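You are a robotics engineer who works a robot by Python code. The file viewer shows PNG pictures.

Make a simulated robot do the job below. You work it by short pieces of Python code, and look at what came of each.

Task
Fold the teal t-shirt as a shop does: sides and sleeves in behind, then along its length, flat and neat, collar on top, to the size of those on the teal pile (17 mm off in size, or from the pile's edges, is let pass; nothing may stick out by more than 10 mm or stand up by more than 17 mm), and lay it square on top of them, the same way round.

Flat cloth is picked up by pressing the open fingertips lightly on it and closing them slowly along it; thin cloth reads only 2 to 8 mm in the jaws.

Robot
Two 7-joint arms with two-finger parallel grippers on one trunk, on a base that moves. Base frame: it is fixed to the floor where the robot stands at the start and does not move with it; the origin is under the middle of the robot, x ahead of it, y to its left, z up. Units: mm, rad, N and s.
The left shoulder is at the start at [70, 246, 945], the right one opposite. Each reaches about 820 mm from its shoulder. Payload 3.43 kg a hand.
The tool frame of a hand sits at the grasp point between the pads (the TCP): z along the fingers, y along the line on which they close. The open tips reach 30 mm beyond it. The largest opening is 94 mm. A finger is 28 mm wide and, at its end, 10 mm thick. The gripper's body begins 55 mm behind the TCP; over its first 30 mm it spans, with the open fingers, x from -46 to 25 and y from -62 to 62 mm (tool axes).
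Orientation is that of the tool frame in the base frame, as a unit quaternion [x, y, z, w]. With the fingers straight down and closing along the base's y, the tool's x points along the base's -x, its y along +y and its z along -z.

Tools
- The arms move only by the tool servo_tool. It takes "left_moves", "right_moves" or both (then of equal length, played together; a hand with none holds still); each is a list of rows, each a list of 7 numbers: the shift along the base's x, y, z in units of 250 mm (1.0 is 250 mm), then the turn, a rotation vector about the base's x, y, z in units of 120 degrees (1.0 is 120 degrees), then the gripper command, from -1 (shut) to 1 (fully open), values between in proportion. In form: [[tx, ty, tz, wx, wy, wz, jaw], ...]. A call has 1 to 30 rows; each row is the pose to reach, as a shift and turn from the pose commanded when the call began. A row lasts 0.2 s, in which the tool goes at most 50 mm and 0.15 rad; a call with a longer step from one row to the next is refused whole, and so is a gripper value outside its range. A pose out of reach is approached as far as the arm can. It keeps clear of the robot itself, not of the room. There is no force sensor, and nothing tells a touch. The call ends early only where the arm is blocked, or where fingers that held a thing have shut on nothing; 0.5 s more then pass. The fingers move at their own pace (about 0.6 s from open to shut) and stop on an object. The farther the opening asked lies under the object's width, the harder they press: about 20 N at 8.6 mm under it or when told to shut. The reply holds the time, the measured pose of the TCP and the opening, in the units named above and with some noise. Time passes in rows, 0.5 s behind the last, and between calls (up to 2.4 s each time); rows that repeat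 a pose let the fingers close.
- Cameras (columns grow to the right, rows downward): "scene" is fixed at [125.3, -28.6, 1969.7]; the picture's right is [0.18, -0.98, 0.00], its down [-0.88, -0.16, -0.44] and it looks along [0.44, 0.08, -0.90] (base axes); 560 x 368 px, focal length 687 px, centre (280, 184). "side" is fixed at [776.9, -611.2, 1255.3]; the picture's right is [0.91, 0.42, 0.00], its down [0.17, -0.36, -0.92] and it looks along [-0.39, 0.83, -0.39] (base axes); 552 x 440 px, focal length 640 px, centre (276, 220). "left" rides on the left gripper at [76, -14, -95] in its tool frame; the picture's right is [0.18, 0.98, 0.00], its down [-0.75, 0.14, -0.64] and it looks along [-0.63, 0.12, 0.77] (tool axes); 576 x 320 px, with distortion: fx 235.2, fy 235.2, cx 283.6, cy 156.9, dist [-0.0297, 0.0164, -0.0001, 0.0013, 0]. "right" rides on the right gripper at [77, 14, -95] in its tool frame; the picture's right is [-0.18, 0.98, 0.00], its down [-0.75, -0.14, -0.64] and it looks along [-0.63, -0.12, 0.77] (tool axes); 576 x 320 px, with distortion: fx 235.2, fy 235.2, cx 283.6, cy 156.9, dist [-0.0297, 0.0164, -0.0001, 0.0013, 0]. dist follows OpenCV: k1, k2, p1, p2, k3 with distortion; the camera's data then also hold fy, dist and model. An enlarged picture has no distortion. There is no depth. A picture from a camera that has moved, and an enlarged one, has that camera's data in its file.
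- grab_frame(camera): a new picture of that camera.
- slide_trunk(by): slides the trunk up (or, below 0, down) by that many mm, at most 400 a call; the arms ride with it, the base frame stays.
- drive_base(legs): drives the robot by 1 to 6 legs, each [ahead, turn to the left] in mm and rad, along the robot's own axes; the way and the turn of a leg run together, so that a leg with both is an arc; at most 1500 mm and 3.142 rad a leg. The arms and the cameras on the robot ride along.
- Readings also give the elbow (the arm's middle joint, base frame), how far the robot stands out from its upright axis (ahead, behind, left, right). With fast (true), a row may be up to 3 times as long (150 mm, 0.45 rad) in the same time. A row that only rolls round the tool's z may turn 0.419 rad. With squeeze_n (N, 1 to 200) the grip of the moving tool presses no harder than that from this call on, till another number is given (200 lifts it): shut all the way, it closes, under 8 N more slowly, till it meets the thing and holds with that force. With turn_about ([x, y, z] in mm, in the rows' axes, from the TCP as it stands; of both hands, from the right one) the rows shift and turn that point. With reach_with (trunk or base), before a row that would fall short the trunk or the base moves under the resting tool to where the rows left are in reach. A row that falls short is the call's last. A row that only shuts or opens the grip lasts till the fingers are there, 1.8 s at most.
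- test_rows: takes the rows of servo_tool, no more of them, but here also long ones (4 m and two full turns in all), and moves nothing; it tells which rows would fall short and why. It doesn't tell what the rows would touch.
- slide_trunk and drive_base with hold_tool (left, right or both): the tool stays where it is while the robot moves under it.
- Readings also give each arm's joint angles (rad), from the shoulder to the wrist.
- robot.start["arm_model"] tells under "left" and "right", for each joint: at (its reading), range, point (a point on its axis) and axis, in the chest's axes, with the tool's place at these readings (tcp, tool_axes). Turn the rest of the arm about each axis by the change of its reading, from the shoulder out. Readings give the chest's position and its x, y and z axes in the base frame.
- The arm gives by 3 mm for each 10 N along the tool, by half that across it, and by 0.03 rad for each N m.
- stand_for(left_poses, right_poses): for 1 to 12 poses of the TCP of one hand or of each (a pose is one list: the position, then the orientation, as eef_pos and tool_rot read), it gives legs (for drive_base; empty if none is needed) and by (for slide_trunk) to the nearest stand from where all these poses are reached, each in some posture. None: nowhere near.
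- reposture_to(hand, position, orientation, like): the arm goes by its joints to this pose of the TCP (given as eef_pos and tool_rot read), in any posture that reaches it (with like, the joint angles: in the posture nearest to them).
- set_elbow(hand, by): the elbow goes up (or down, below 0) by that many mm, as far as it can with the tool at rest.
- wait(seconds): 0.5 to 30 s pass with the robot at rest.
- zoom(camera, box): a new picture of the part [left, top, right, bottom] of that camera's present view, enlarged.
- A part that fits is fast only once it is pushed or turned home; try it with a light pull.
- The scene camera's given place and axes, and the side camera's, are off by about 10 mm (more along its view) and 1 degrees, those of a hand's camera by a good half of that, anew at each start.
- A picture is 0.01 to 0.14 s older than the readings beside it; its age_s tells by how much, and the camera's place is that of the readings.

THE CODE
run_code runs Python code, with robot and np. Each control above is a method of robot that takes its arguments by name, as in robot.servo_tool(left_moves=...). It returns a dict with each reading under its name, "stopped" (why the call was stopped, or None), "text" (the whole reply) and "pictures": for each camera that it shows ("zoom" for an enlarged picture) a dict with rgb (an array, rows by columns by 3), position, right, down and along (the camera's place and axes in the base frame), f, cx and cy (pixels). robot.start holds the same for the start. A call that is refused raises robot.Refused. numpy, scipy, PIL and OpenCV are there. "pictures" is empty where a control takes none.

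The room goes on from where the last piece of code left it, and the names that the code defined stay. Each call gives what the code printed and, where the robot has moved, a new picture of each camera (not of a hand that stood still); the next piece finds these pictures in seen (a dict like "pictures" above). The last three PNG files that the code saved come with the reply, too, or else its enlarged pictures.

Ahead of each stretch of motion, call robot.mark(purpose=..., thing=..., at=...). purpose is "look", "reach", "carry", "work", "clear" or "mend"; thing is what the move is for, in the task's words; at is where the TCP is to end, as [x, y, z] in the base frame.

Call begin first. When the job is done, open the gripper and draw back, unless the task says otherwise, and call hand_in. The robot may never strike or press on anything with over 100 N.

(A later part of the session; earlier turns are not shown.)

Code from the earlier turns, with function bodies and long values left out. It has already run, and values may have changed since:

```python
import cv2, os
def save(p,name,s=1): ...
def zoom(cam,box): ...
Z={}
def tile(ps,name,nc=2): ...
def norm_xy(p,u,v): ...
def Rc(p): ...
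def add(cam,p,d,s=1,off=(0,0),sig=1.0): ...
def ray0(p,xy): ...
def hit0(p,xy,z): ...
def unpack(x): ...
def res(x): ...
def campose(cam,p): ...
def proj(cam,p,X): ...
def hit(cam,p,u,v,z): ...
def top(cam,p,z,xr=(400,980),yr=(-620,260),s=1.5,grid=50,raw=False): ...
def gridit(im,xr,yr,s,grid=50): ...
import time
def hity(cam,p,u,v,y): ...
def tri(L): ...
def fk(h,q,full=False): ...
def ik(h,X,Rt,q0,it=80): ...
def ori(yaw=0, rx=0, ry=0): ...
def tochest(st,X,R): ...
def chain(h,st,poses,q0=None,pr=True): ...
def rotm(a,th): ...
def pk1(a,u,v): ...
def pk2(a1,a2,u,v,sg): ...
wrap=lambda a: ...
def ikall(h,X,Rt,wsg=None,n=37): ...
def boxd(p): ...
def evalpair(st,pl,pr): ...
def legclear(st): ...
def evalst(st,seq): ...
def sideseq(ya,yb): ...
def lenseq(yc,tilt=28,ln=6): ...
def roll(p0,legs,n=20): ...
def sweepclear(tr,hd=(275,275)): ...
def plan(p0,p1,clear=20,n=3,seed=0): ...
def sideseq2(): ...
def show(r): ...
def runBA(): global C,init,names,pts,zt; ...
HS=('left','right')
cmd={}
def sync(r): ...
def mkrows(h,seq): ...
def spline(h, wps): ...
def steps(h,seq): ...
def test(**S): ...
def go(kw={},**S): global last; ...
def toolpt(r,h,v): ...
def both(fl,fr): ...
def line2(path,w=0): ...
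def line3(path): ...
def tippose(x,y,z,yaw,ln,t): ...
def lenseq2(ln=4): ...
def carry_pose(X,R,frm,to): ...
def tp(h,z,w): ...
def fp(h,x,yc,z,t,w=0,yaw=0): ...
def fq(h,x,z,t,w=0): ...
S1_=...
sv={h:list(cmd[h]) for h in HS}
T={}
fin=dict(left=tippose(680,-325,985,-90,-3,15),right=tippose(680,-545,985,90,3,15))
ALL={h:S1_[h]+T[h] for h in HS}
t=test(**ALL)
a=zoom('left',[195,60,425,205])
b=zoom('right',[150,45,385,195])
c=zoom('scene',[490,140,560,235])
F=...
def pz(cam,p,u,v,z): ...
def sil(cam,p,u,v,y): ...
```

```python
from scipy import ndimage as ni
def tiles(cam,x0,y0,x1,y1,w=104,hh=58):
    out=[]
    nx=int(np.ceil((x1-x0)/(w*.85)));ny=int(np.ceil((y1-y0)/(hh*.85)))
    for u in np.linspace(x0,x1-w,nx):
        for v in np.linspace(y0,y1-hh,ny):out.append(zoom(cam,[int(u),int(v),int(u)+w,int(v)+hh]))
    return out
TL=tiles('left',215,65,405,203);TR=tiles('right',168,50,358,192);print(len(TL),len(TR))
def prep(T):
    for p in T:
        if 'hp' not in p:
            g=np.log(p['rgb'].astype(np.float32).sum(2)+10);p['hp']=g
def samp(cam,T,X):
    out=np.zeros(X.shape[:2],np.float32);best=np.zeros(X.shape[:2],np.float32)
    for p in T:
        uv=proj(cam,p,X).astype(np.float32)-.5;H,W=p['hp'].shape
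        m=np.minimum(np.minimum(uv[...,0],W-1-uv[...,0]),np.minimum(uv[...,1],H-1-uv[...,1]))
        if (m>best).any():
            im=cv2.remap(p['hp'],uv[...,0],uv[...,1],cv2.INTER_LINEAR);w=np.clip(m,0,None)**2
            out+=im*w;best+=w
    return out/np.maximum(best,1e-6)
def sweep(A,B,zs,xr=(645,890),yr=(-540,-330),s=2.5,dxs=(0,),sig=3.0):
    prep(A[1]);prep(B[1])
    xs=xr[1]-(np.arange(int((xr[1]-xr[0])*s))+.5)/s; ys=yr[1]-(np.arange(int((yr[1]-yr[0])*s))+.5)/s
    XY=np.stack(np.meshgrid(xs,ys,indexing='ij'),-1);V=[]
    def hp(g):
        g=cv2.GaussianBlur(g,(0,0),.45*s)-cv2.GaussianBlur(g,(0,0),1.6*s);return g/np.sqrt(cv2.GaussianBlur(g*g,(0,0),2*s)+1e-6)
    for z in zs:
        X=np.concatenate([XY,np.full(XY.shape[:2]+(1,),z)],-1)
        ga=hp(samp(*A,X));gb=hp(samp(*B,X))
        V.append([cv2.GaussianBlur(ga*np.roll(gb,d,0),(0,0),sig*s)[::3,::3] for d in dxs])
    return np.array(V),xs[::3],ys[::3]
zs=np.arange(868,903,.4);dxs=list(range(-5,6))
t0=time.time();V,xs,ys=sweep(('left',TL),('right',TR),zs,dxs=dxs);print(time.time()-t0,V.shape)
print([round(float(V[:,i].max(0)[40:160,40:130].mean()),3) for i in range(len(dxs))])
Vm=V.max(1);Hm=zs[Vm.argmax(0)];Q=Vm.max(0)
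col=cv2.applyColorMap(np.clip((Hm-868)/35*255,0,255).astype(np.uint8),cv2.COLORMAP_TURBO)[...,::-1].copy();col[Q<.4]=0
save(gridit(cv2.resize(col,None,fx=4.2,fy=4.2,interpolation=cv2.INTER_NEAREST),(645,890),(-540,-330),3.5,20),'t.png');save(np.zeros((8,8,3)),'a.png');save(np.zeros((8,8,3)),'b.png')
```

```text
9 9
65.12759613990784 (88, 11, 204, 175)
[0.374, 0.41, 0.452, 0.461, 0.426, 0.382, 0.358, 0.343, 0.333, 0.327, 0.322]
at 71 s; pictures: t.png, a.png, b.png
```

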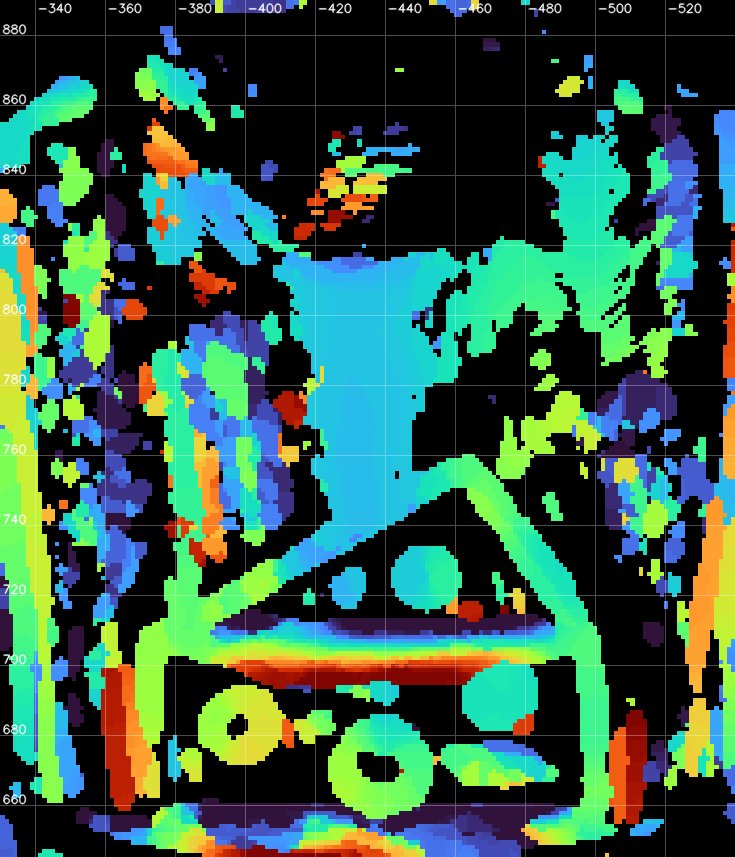

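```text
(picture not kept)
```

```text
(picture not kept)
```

```python
def shifted(p,d):
    q=dict(p);q['position']=p['position']+np.array(d,float);return q
l10,r10,s10=[shifted(Z[k],[-3,0,0]) for k in('l10','r10','s10')]
print(a['position'],b['position'],l10['position'],r10['position'])
print('R shoulder',tri([('right',r10,172/2,201/2),('right',b,238/2.4,142/2.4)]))
print('L shoulder',tri([('left',l10,1017/2,193/2),('left',a,1150/2.4,132/2.4)]))
print('L hem wide',tri([('left',l10,905/2,159/2),('left',a,1020/2.4,80/2.4)]),'end',tri([('left',l10,962/2,165/2),('left',a,1107/2.4,98/2.4)]))
print('pile bottom far right',tri([('right',Z['r10'],366/2,147/2),('right',b,340/2.4,77/2.4)]),tri([('right',Z['r10'],347/2,181/2),('right',b,339/2.4,103/2.4)]))
for z in(846,852):print('pile top far right',hit('right',Z['r10'],292/2,219/2,z).round())
print('hem R',hit('right',Z['r10'],233/2,214/2,858).round())
def scn(x,y,z=872):return proj('scene',Z['s10'],[x+0,y,z])
print('L shoulder w scene',tri([('scene',s10,*scn(866,-340)),('left',a,1150/2.4,132/2.4),('left',l10,1017/2,193/2)]))
print('L tip w scene',tri([('scene',s10,*scn(887,-379)),('left',a,1145/2.4,273/2.4)]))
save(Z['s10'],'a.png',2)
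c1=zoom('right',[165,52,245,97]);c2=zoom('left',[335,62,415,107]);tile([c1,c2],'b.png')
```

```text
[ 636.2 -241.6 1097.4] [ 637.3 -628.  1096.6] [ 585.8 -285.1  958.4] [ 589.8 -587.6  957.8]
R shoulder (array([ 852.7, -537.2,  870.5]), [0.3, 0.3])
L shoulder (array([ 854.1, -335.6,  878.1]), [0.9, 0.9])
L hem wide (array([ 826.8, -332.7,  862.2]), [0.8, 0.8]) end (array([ 849.4, -333.9,  865.8]), [1.0, 1.0])
pile bottom far right (array([ 855.1, -532.7,  820.7]), [0.1, 0.1]) (array([ 850.9, -529.1,  831.2]), [0.4, 0.4])
pile top far right [ 857. -525.  846.]
pile top far right [ 843. -528.  852.]
hem R [ 859. -530.  858.]
L shoulder w scene (array([ 858.5, -337.3,  876.4]), [1.7, 2.3, 0.7])
L tip w scene (array([ 889.2, -380.3,  865.5]), [1.1, 1.1])
tile 576 320
at 71 s; pictures: a.png, b.png
```

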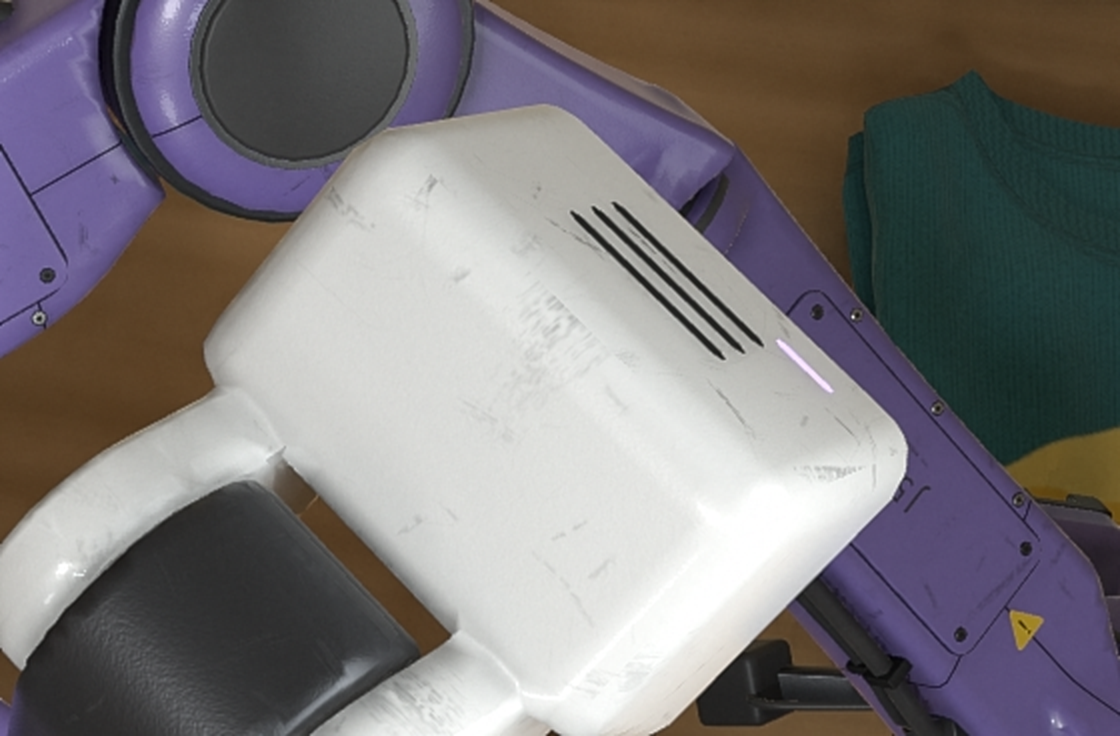

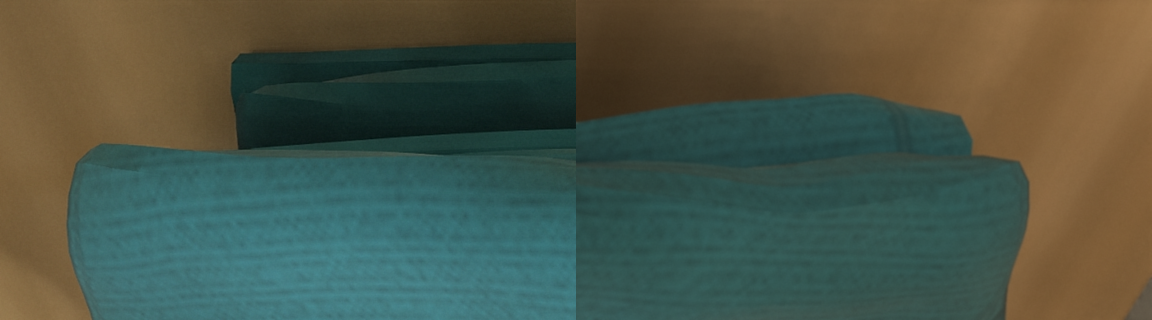

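```python
def pad(h,x,yface,z,w=36,t=0,ln=0,dy=0):
    sg=1 if h=='left' else -1
    return (*tippose(x,yface+sg*14,z,-90*sg+dy,-sg*ln,t),w)
for t_ in(0,6,10):
    T=dict(left=[pad('left',820,-322,900),pad('left',820,-324,870),pad('left',820,-356,870)],right=[pad('right',820,-550,900,t=t_),pad('right',820,-548,866,t=t_),pad('right',820,-512,866,t=t_)])
    print(t_);test(**T)
for st in[(298,-47,-.493,170),(325,-62,-.493,170),(325,-62,-.42,170),(298,-47,-.38,170)]:
    print(st,[np.round(evalpair(st,p[:2],q[:2]),2).tolist() for p,q in zip([pad('left',820,-324,870),pad('left',820,-360,870)],[pad('right',820,-550,866),pad('right',820,-510,866)])])
```

```text
0
{'left': (3, (np.float64(170.6), 0.267)), 'right': (3, (np.float64(170.8), 0.267))}
right hand would fall short: row 1, 2 (row 1: the arm is stretched; short by 9.0 mm and 0.017 rad; another posture of the arm reaches the last pose; with reach_with the robot looks for a place from which the rows are in reach)
6
{'left': (3, (np.float64(170.6), 0.267)), 'right': (3, (np.float64(168.2), 0.166))}
every row is in reach
10
{'left': (3, (np.float64(170.6), 0.267)), 'right': (3, (np.float64(166.6), 0.102))}
every row is in reach
(298, -47, -0.493, 170) [[-1, -1], [0.17, 57.97]]
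(325, -62, -0.493, 170) [[0.41, 134.93], [0.5, 74.04]]
(325, -62, -0.42, 170) [[0.52, 140.86], [0.36, 74.04]]
(298, -47, -0.38, 170) [[0.34, 120.9], [0.08, 69.34]]
at 71 s; pictures: scene, side
```

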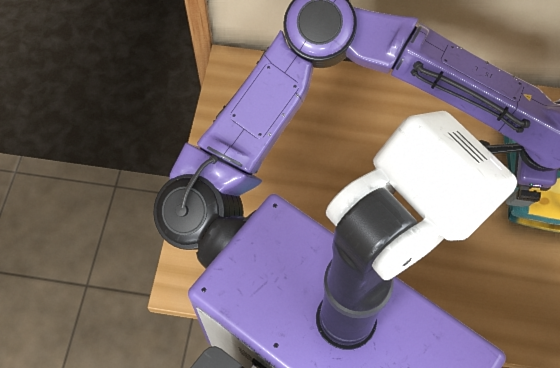

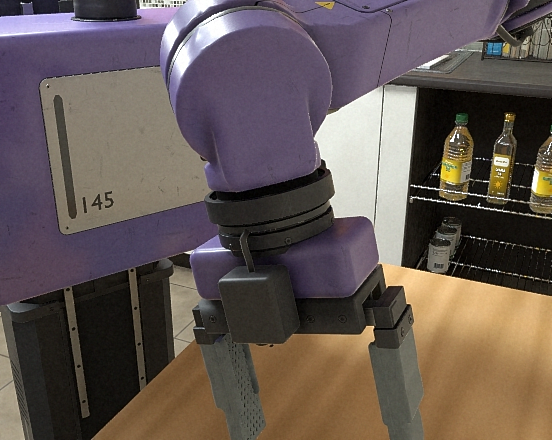

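```python
robot.mark(purpose='mend',thing='teal t-shirt, pat the spread edges in at the collar end',at=[820,-310,900])
r=robot.drive_base(legs=[[30,0]]);last=r;sync(r);show(r)
S=dict(left=spline('left',[(4,*pad('left',812,-320,905,w=44,t=2)),(6,*pad('left',820,-324,871))]),right=spline('right',[(4,*pad('right',812,-550,905,w=44,t=2)),(6,*pad('right',820,-547,867))]))
t=test(**S)
if 'every row' in t['text']:
    r=go(**S)
    a=zoom('left',[150,40,430,196]);b=zoom('right',[150,30,430,186]);Z['l12'],Z['r12']=a,b;save(a,'a.png',2.2);save(b,'b.png',2.2)
```

```text
t 72.4 stopped None
left [701.6, -337.9, 1012.7] [0.704, 0.698, 0.074, 0.109] w 93.8 elb [735.0, -4.0, 1236.0] q [2.02, 0.1, 1.36, 1.59, -0.84, -1.75, 0.91]
right [702.4, -560.9, 1012.6] [0.703, -0.698, 0.073, -0.112] w 93.5 elb [334.0, -594.0, 1090.0] q [1.37, 0.94, 2.06, 1.65, -0.99, -2.01, -0.74]
base [325.8, -62.6, -0.493] chest [326.2, -63.2, 1114.5] [ 0.881 -0.474 -0.002] out [630.0, 270.0, 310.0, 540.0]
{'left': (6, (np.float64(46.6), 0.079)), 'right': (6, (np.float64(44.0), 0.081))}
every row is in reach
t 75.4 stopped None
left [817.2, -310.0, 902.0] [0.708, 0.706, -0.001, 0.001] w 35.4 elb [773.0, 19.0, 1145.0] q [1.7, 0.23, 1.32, 1.29, -0.88, -1.67, 0.46]
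right [816.9, -560.3, 898.2] [0.708, -0.706, 0.0, -0.002] w 35.7 elb [486.0, -502.0, 1076.0] q [1.4, 0.32, 1.9, 0.76, -1.22, -2.0, -1.0]
base [325.8, -62.6, -0.493] chest [324.2, -61.9, 1114.7] [ 0.88  -0.474 -0.   ] out [730.0, 270.0, 360.0, 380.0]
left meas-cmd [-2.8  0.   1. ] [-0.003 -0.    -0.003]
right meas-cmd [-3.1  0.7  1.2] [ 0.003 -0.003  0.003]
at 75 s; pictures: scene, right, left, side, a.png, b.png
```

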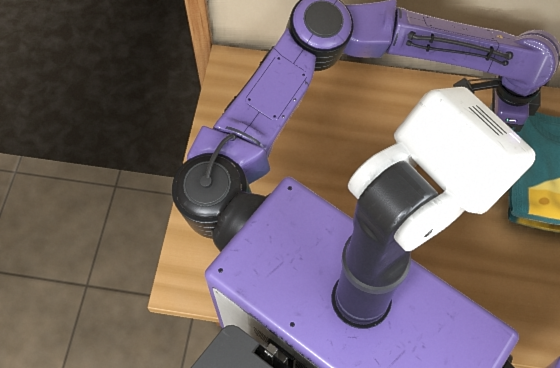

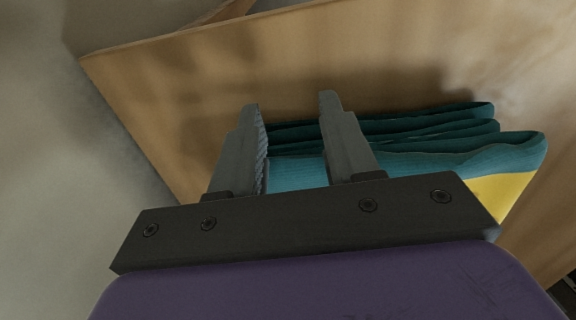

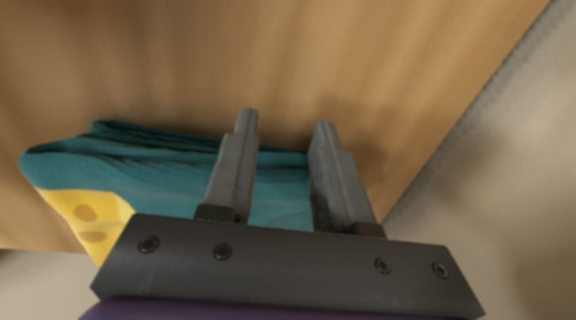

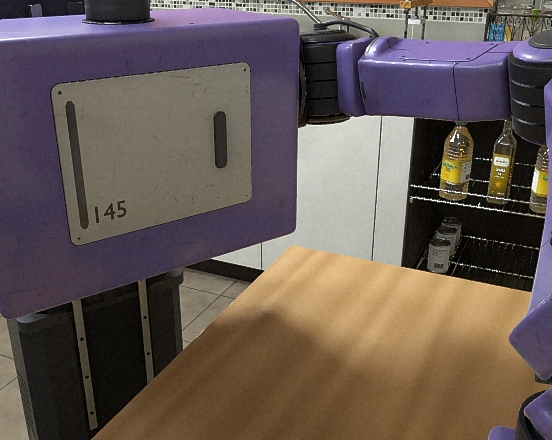

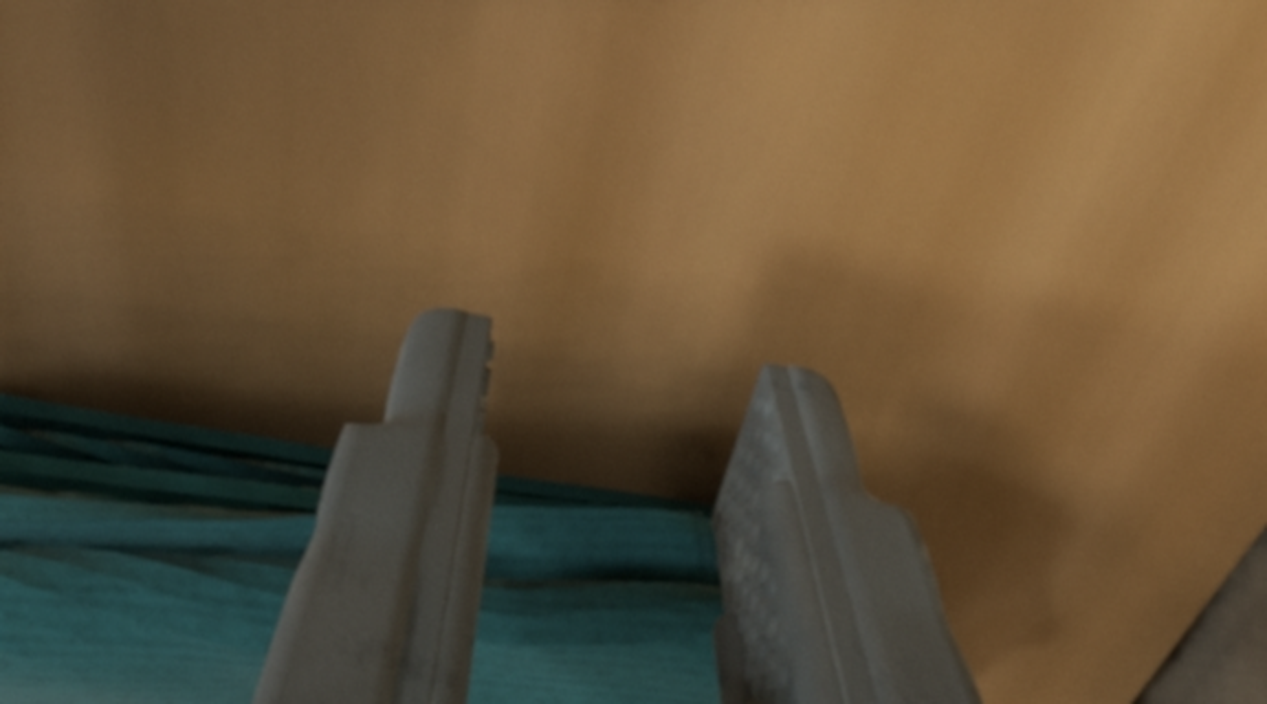

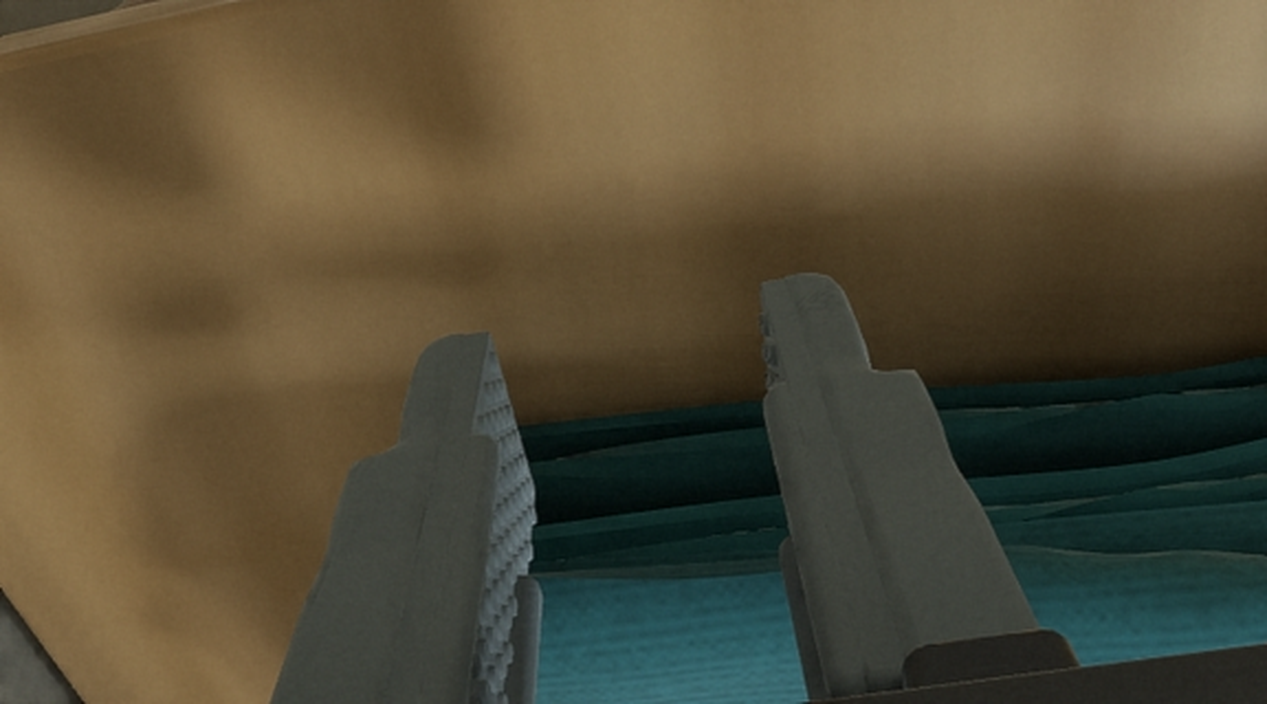

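```python
sync(last)
for h in HS: cmd[h][2]=36
def xsec(cam,p,s,curve,x,z0):
    # ray of a silhouette curve where it passes x at height z0, as a line in y-z
    P=np.array([hit(cam,p,u/s,v/s,z0) for u,v in curve]);i=np.argsort(P[:,0]);y=np.interp(x,P[i,0],P[i,1]);o,_=campose(cam,p)
    return o[1:],np.array([y,z0])-o[1:]
def cross(cam,A,B,x,z0):
    for k in range(4):
        (o1,d1),(o2,d2)=xsec(cam,*A,x,z0),xsec(cam,*B,x,z0);t=np.linalg.solve(np.array([d1,-d2]).T,o2-o1);q=o1+t[0]*d1;z0=q[1]
    return q.round(1)
for x in(750,770,815):
    print(x,'R top',cross('right',(Z['r11'],2.4,[(238,142),(400,146),(550,150),(640,164),(700,171),(800,181)]),(Z['r12'],2.2,[(530,574),(650,578),(780,573),(1010,547),(1100,551),(1200,556),(1266,555)]),x,870),
     'L top',cross('left',(Z['l11'],2.4,[(400,137),(600,146),(750,139),(900,130),(1000,133),(1145,131)]),(Z['l12'],2.2,[(0,548),(150,548),(300,560),(490,585),(600,580),(715,587)]),x,872),
     'L hem',cross('left',(Z['l11'],2.4,[(350,92),(600,106),(820,100),(920,87),(1020,80),(1108,100)]),(Z['l12'],2.2,[(0,488),(150,505),(300,514),(495,503),(600,505),(712,512)]),x,862))
c1=zoom('right',[255,95,335,175]);c2=zoom('right',[350,90,560,200]);c3=zoom('left',[10,100,230,215]);c4=zoom('left',[240,125,330,190])
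tile([c1,c2,c3,c4],'c.png')
```

```text
750 R top [-524.7  872.5] L top [-346.7  871.3] L hem [-338.8  870.1]
770 R top [-530.9  875.5] L top [-343.5  873. ] L hem [-337.   869.8]
815 R top [-537.4  879.6] L top [-339.5  873.7] L hem [-334.1  860.9]
tile 576 320
at 75 s; pictures: c.png
```

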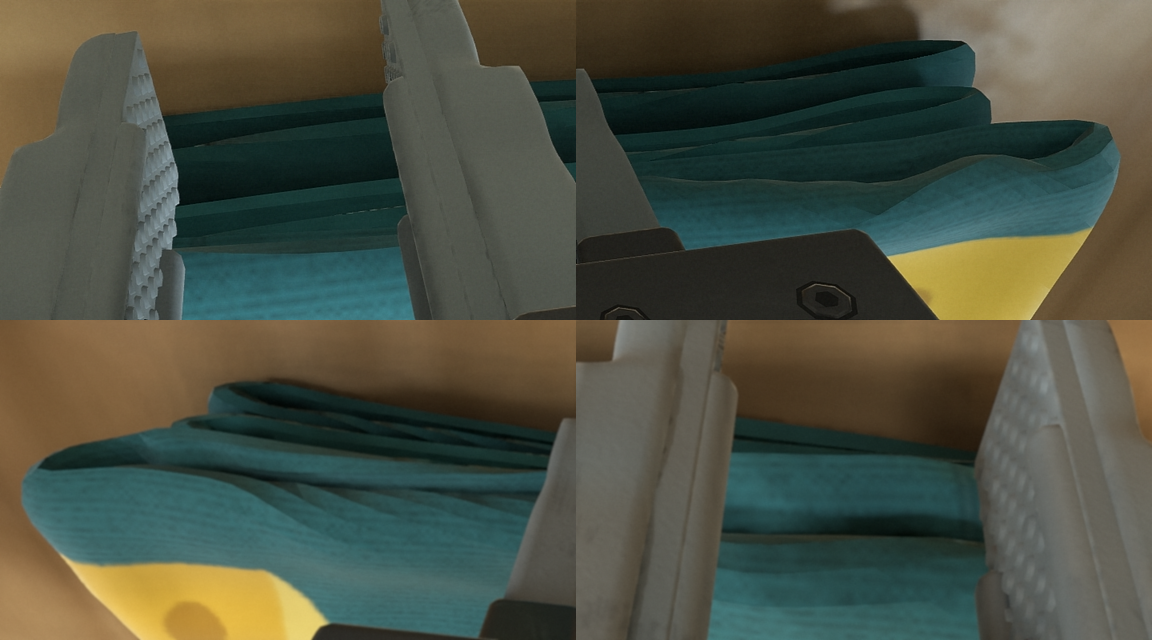

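```python
robot.mark(purpose='mend',thing='teal t-shirt, pat the spread edges in at the collar end',at=[821,-345,897])
n=8
S=dict(left=[pad('left',821,y,867) for y in np.linspace(-329,-359,n)],right=[pad('right',821,y,867) for y in np.linspace(-541,-511,n)])
r=go(**S)
a=zoom('left',[0,70,400,260]);b=zoom('right',[170,50,576,260]);c=zoom('scene',[490,95,560,235]);save(a,'a.png',2.2);save(b,'b.png',2.2);save(c,'c.png',1.7)
```

```text
t 77.7 stopped None
left [820.8, -344.2, 897.1] [0.705, 0.709, 0.002, -0.001] w 35.4 elb [757.0, -18.1, 1134.0] q [1.66, 0.09, 1.33, 1.09, -0.87, -1.7, 0.42]
right [821.4, -525.0, 897.3] [0.708, -0.706, 0.001, 0.004] w 35.7 elb [487.0, -499.0, 1070.0] q [1.38, 0.31, 1.89, 0.86, -1.21, -2.03, -0.88]
base [325.8, -62.6, -0.493] chest [324.3, -61.7, 1113.7] [ 0.88  -0.474 -0.   ] out [710.0, 270.0, 320.0, 380.0]
left meas-cmd [-0.2  0.8  0.1] [ 0.004 -0.001  0.006]
right meas-cmd [0.4 0.  0.3] [-0.007  0.004  0.003]
at 78 s; pictures: scene, right, left, side, a.png, b.png, c.png
```

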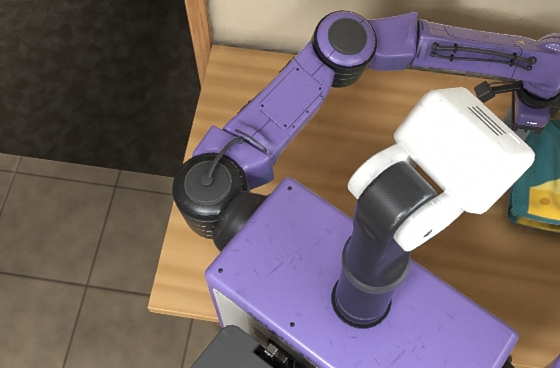

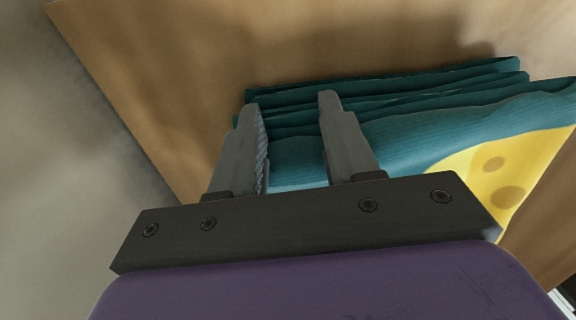

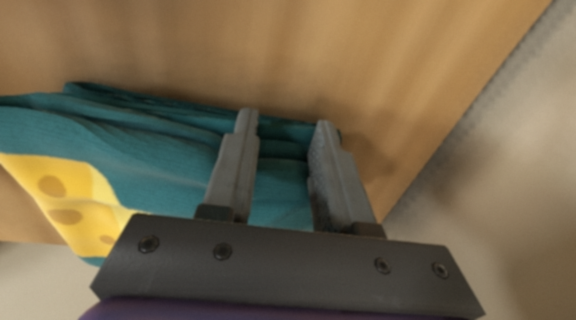

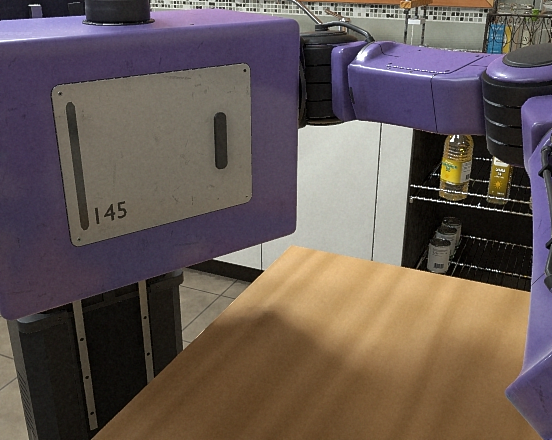

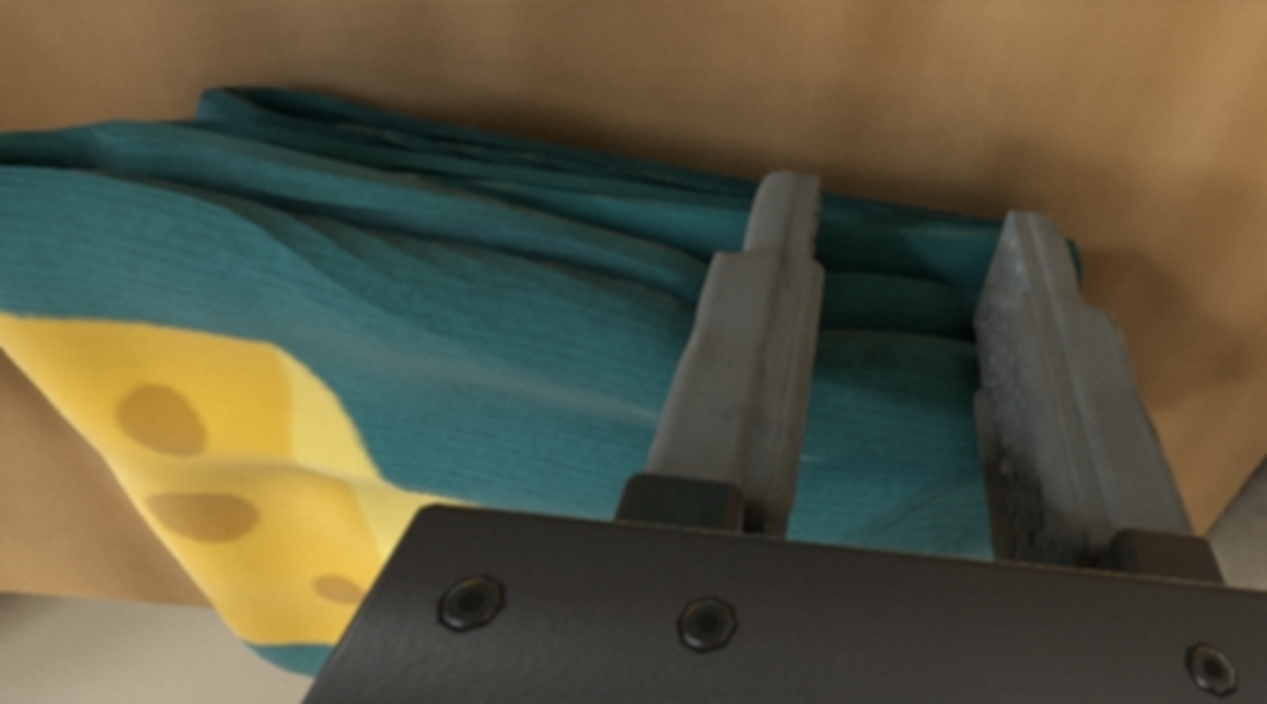

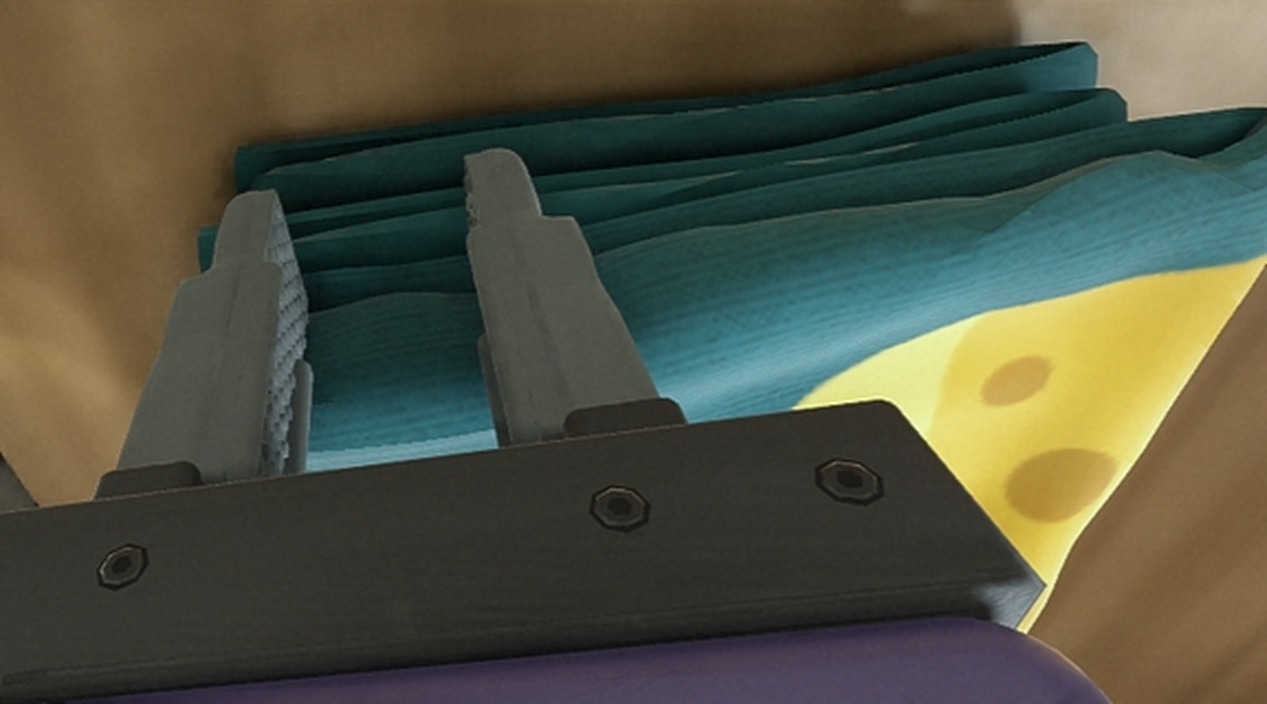

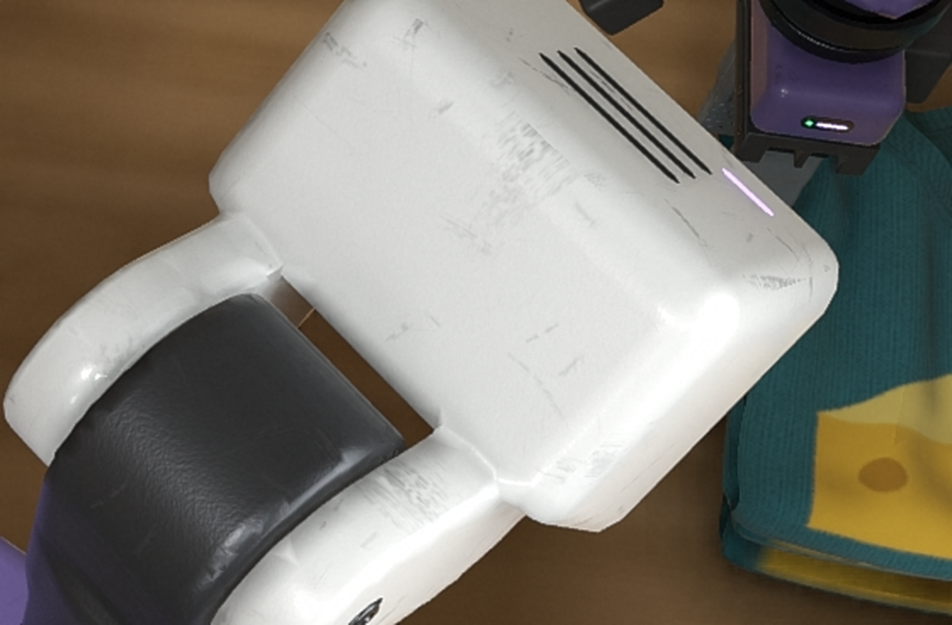

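```python
robot.mark(purpose='clear',thing='teal t-shirt on the pile',at=[772,-318,1015])
S=dict(left=[pad('left',821,y,867) for y in (-352,-343,-333,-322)]+[pad('left',815,-316,890,50),pad('left',800,-320,930,70,2),pad('left',785,-328,965,88,5,2),pad('left',778,-332,985,94,6,3)],
 right=[pad('right',821,y,867) for y in (-518,-527,-537,-548)]+[pad('right',815,-552,890,50),pad('right',800,-548,930,70,2),pad('right',785,-540,965,88,5,2),pad('right',778,-536,985,94,6,3)])
t=test(**S)
if 'every row' in t['text']:
    r=go(**S)
    a=zoom('left',[140,60,410,210]);b=zoom('right',[170,45,440,195]);Z['l13'],Z['r13']=a,b;save(a,'a.png',2.4);save(b,'b.png',2.4)
```

```text
{'left': (8, (np.float64(43.3), 0.063)), 'right': (8, (np.float64(43.3), 0.063))}
every row is in reach
t 79.9 stopped None
left [774.5, -316.0, 1015.2] [0.707, 0.705, 0.02, 0.057] w 93.8 elb [760.0, 30.0, 1213.0] q [1.94, 0.24, 1.38, 1.47, -0.77, -1.77, 0.66]
right [775.1, -551.3, 1014.9] [-0.705, 0.707, -0.02, 0.054] w 93.5 elb [433.0, -552.0, 1108.0] q [1.5, 0.57, 1.97, 1.17, -0.95, -2.21, -0.71]
base [325.8, -62.6, -0.493] chest [324.6, -61.9, 1114.8] [ 0.88  -0.474 -0.   ] out [690.0, 270.0, 360.0, 460.0]
left meas-cmd [-0.4  0.4  0.4] [-0.    -0.004  0.   ]
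right meas-cmd [0.2 0.3 0.1] [-0.004  0.    -0.006]
at 80 s; pictures: scene, right, left, side, a.png, b.png
```

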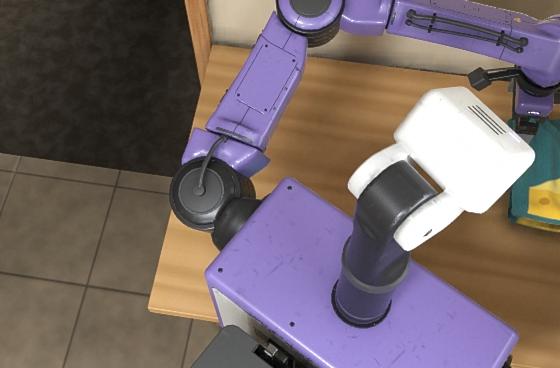

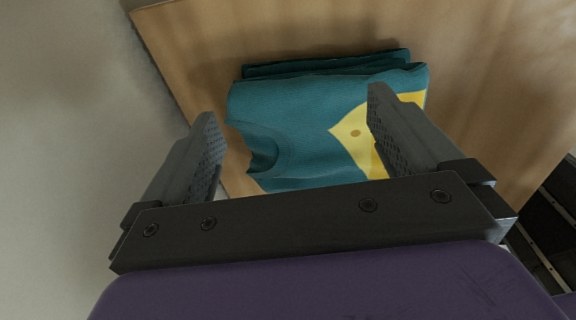

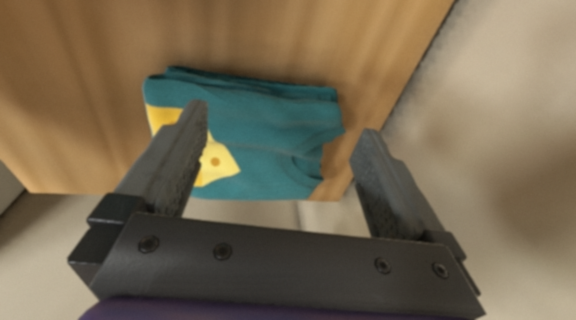

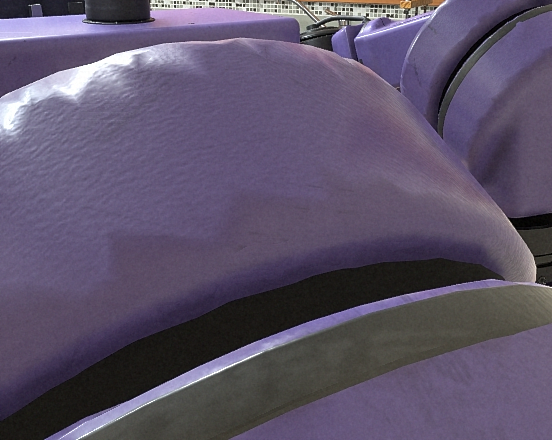

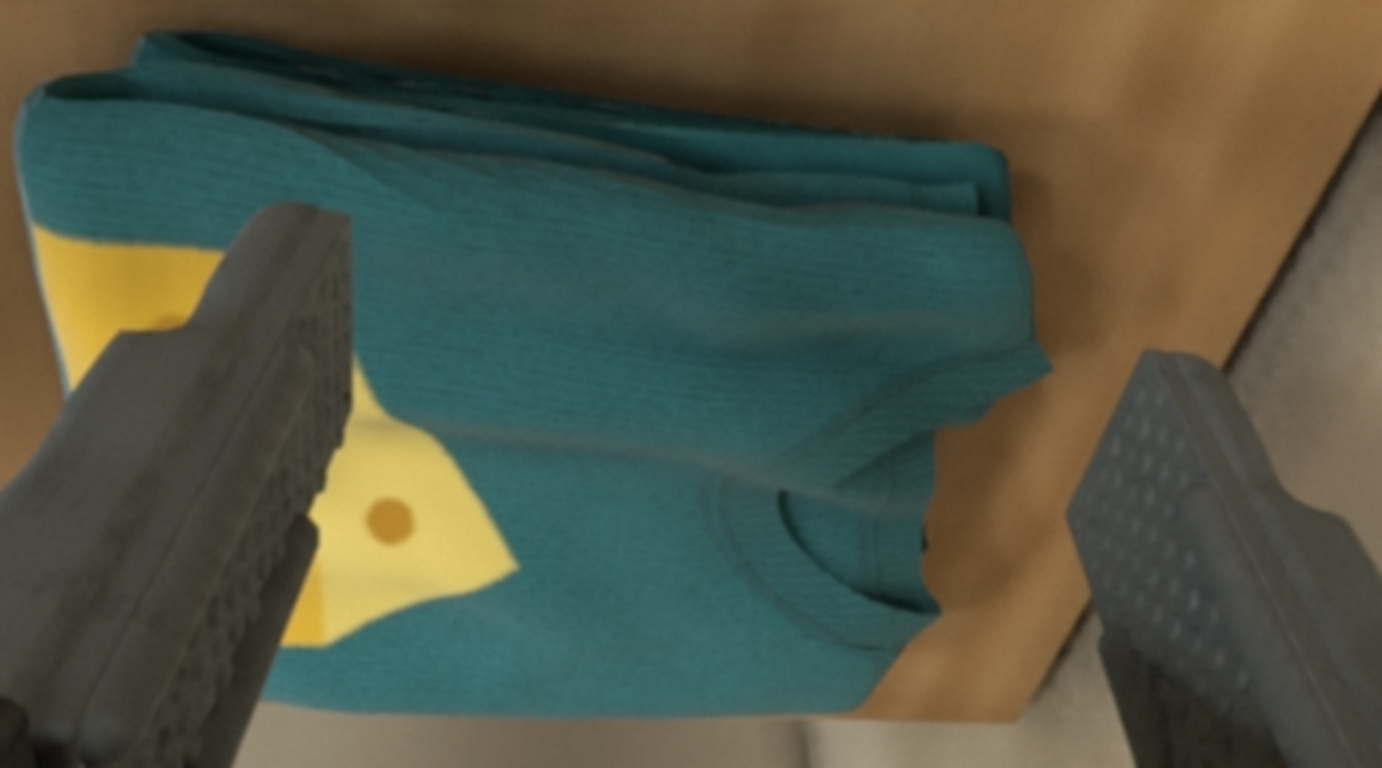

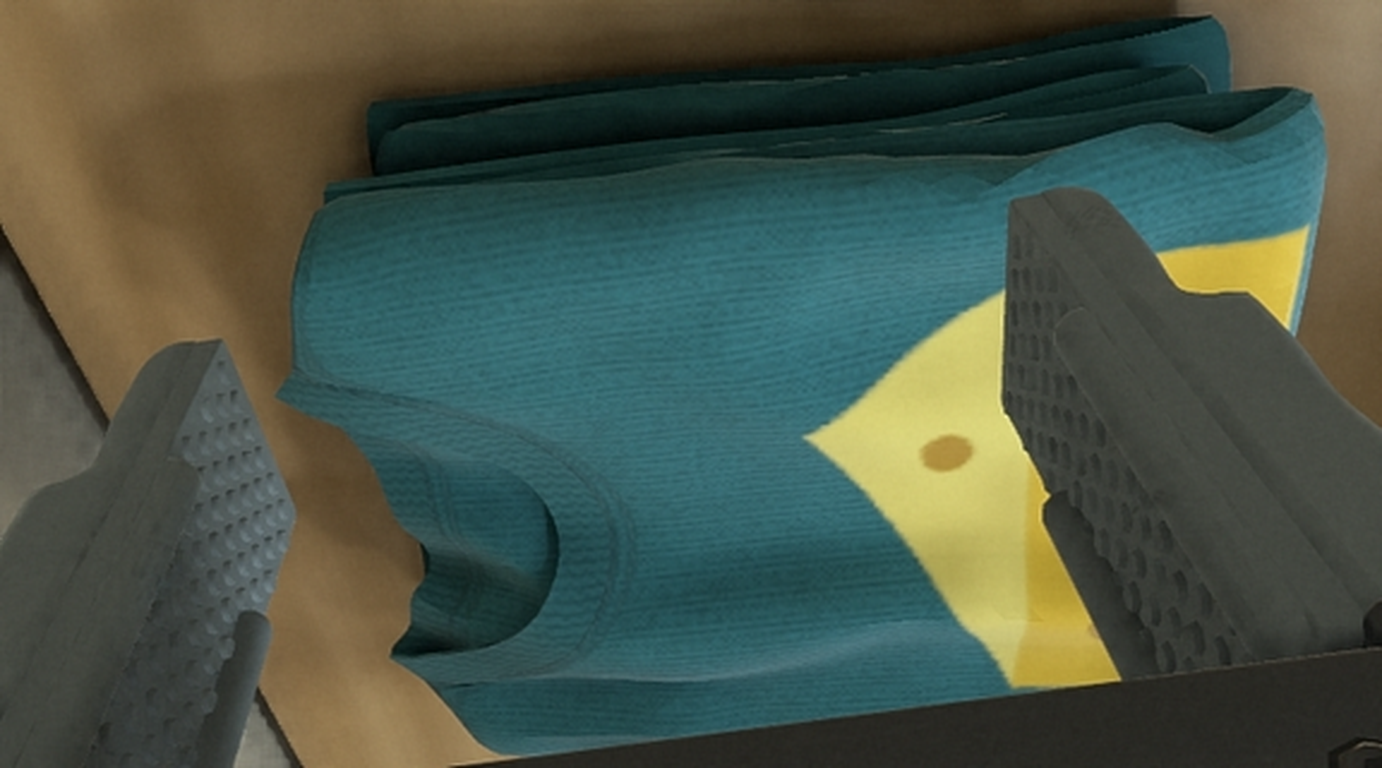

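```python
a,b=Z['l13'],Z['r13']
F=dict(cAp=((519,569),(804,437)),hT=((390,521),(946,453)),tipL=((1054,369),(390,657)),tipR=((941,611),(276,397)),neckin=((781,497),(556,540)))
for n,(p,q) in F.items():print(n,tri([('left',a,p[0]/2.4,p[1]/2.4),('right',b,q[0]/2.4,q[1]/2.4)]))
print('left hem edge',[pz('left',a,u,v,862) for u,v in((170,82),(450,116),(670,163),(800,174),(976,183))])
print('left top edge',[pz('left',a,u,v,875) for u,v in((150,99),(400,144),(600,172),(780,208),(870,203),(1005,221))])
print('pile left',[pz('left',a,u,v,851) for u,v in((650,128),(850,141),(995,146))])
print('right top edge',[pz('right',b,u,v,874) for u,v in((1160,123),(1020,157),(850,157),(700,158),(500,184),(345,199))])
print('pile right',[pz('right',b,u,v,846) for u,v in((330,184),(500,165))])
print('ridge from left cam',[[sil('left',a,u,v,y) for u,v in((380,420),(550,436),(720,462),(850,500))] for y in(-400,-415)])
print('ridge from right cam',[[sil('right',b,u,v,y) for u,v in((960,622),(850,640),(700,675),(520,680))] for y in(-400,-415)])
TL=tiles('left',195,80,355,205);TR=tiles('right',215,60,385,195)
zs=np.arange(866,916,.5);dxs=list(range(-4,5))
V,xs,ys=sweep(('left',TL),('right',TR),zs,dxs=dxs,xr=(700,895),sig=2.5)
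print([round(float(V[:,i].max(0)[20:130,40:130].mean()),3) for i in range(len(dxs))])
Vm=V.max(1);Hm=zs[Vm.argmax(0)];Q=Vm.max(0)
col=cv2.applyColorMap(np.clip((Hm-866)/50*255,0,255).astype(np.uint8),cv2.COLORMAP_TURBO)[...,::-1].copy();col[Q<.45]=0
save(gridit(cv2.resize(col,None,fx=4.2,fy=4.2,interpolation=cv2.INTER_NEAREST),(700,895),(-540,-330),3.5,20),'t.png')
for x in(740,770,800,820,845):
    i=abs(xs-x).argmin();print(x,[(int(ys[j]),round(float(Hm[i,j])))for j in range(15,165,6) if Q[i,j]>.5])
```

```text
cAp (array([ 756.6, -463.3,  883.3]), [0.5, 0.5])
hT (array([ 723.9, -452. ,  879.8]), [0.1, 0.1])
tipL (array([ 883.5, -389.7,  873.7]), [0.1, 0.1])
tipR (array([ 884.4, -483.3,  872. ]), [0.1, 0.1])
neckin (array([ 822.3, -434.7,  879.1]), [0.2, 0.2])
left hem edge [[680.0, -350.0], [734.0, -350.0], [782.0, -354.0], [811.0, -352.0], [852.0, -349.0]]
left top edge [[680.0, -348.0], [726.0, -350.0], [766.0, -351.0], [805.0, -354.0], [824.0, -350.0], [856.0, -351.0]]
pile left [[777.0, -352.0], [823.0, -348.0], [858.0, -345.0]]
right top edge [[684.0, -523.0], [710.0, -520.0], [742.0, -525.0], [772.0, -529.0], [815.0, -530.0], [849.0, -532.0]]
pile right [[862.0, -524.0], [821.0, -523.0]]
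ridge from left cam [[[724.0, -400.0, 902.0], [760.0, -400.0, 903.0], [797.0, -400.0, 907.0], [826.0, -400.0, 916.0]], [[722.0, -415.0, 884.0], [761.0, -415.0, 885.0], [802.0, -415.0, 890.0], [832.0, -415.0, 900.0]]]
ridge from right cam [[[720.0, -400.0, 885.0], [749.0, -400.0, 889.0], [788.0, -400.0, 898.0], [838.0, -400.0, 896.0]], [[723.0, -415.0, 899.0], [749.0, -415.0, 903.0], [786.0, -415.0, 912.0], [832.0, -415.0, 910.0]]]
[0.405, 0.423, 0.443, 0.439, 0.414, 0.399, 0.396, 0.396, 0.395]
740 [(-384, 884), (-391, 899), (-398, 880), (-405, 877), (-427, 879), (-434, 878), (-441, 876), (-506, 868), (-513, 870)]
770 [(-348, 872), (-391, 900), (-398, 882), (-413, 873), (-420, 871), (-427, 909), (-434, 878), (-441, 878), (-449, 908), (-470, 884), (-485, 886), (-492, 886), (-499, 886), (-506, 887), (-513, 876), (-521, 868)]
800 [(-348, 887), (-355, 874), (-362, 866), (-377, 879), (-398, 884), (-405, 876), (-413, 869), (-420, 869), (-441, 906), (-449, 898), (-477, 869), (-485, 884), (-492, 884), (-513, 880)]
820 [(-348, 880), (-369, 893), (-377, 877), (-405, 892), (-463, 877), (-485, 884), (-499, 867), (-506, 888), (-513, 867), (-521, 867)]
845 [(-384, 882), (-434, 915), (-441, 880), (-506, 886), (-513, 869), (-521, 872)]
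at 80 s; pictures: t.png
```

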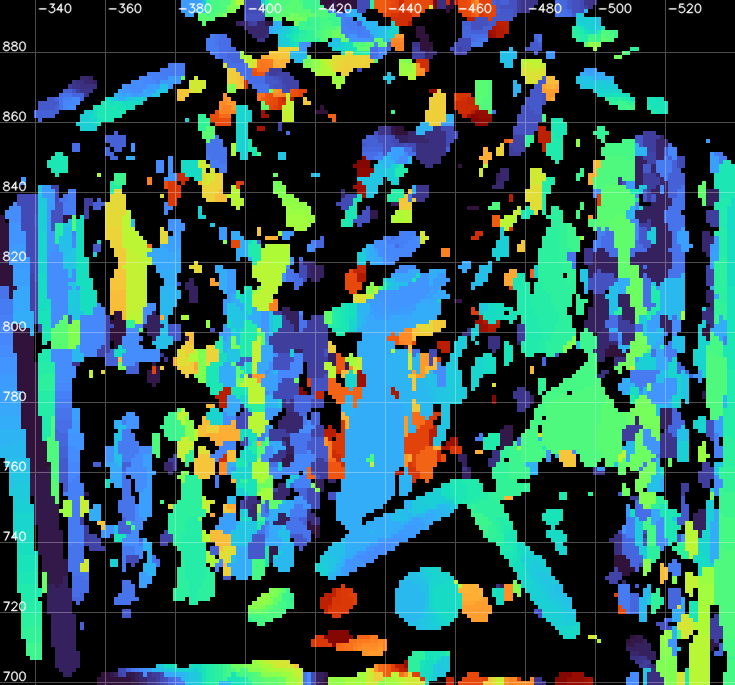

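```python
def pt(x,y,z,w,t=0,ln=2): return (*tippose(x,y,z,-90,-ln,t),w)
Sl=spline('left',[(3,*pt(803,-400,915,72,2,3)),(4,*pt(808,-406,898,70))])+[pt(808,-406,888,70),pt(808,-404,879,70),pt(808,-401,872,70),pt(808,-400,870,70),pt(808,-400,884,70),pt(806,-396,912,72),pt(797,-372,950,84,3,3),pt(785,-345,976,94,5,3),pt(778,-332,985,94,6,3)]
t=test(left=Sl)
if 'every row' in t['text']:
    robot.mark(purpose='mend',thing='teal t-shirt, pat the ridge flat',at=[808,-399,900])
    r=go(left=Sl[:8])
    b0=zoom('right',[170,45,440,195]);save(b0,'c.png',1.6)
    robot.mark(purpose='clear',thing='teal t-shirt on the pile',at=[775,-316,1015])
    r=go(left=Sl[8:])
    a=zoom('left',[140,60,410,210]);b=zoom('right',[170,45,440,195]);Z['l14'],Z['r14']=a,b;save(a,'a.png',2.4);save(b,'b.png',2.4)
```

```text
{'left': (13, (np.float64(47.6), 0.055))}
every row is in reach
t 81.9 stopped None
left [807.6, -398.9, 902.2] [0.706, 0.708, -0.011, 0.014] w 69.0 elb [722.0, -69.0, 1126.0] q [1.63, -0.12, 1.35, 0.8, -0.85, -1.7, 0.35]
right [774.7, -551.5, 1015.5] [-0.705, 0.707, -0.019, 0.055] w 93.5 elb [434.0, -552.0, 1109.0] q [1.5, 0.57, 1.97, 1.17, -0.94, -2.21, -0.71]
base [325.8, -62.6, -0.493] chest [323.8, -61.7, 1115.4] [ 0.88  -0.474  0.   ] out [690.0, 270.0, 310.0, 460.0]
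left meas-cmd [-0.4  0.1  2.2] [-0.    -0.004  0.003]
t 83.4 stopped None
left [774.6, -330.0, 1015.3] [0.705, 0.706, 0.021, 0.057] w 93.8 elb [756.0, 16.0, 1211.0] q [1.92, 0.19, 1.38, 1.4, -0.77, -1.78, 0.65]
right [775.2, -551.6, 1015.1] [-0.705, 0.707, -0.018, 0.054] w 93.5 elb [434.0, -552.0, 1109.0] q [1.5, 0.57, 1.97, 1.17, -0.94, -2.21, -0.71]
base [325.8, -62.6, -0.493] chest [324.3, -61.9, 1115.1] [ 0.88  -0.474 -0.   ] out [690.0, 270.0, 340.0, 460.0]
left meas-cmd [-0.3  0.4  0.5] [ 0.001 -0.006  0.004]
at 83 s; pictures: scene, left, side, c.png, a.png, b.png
```

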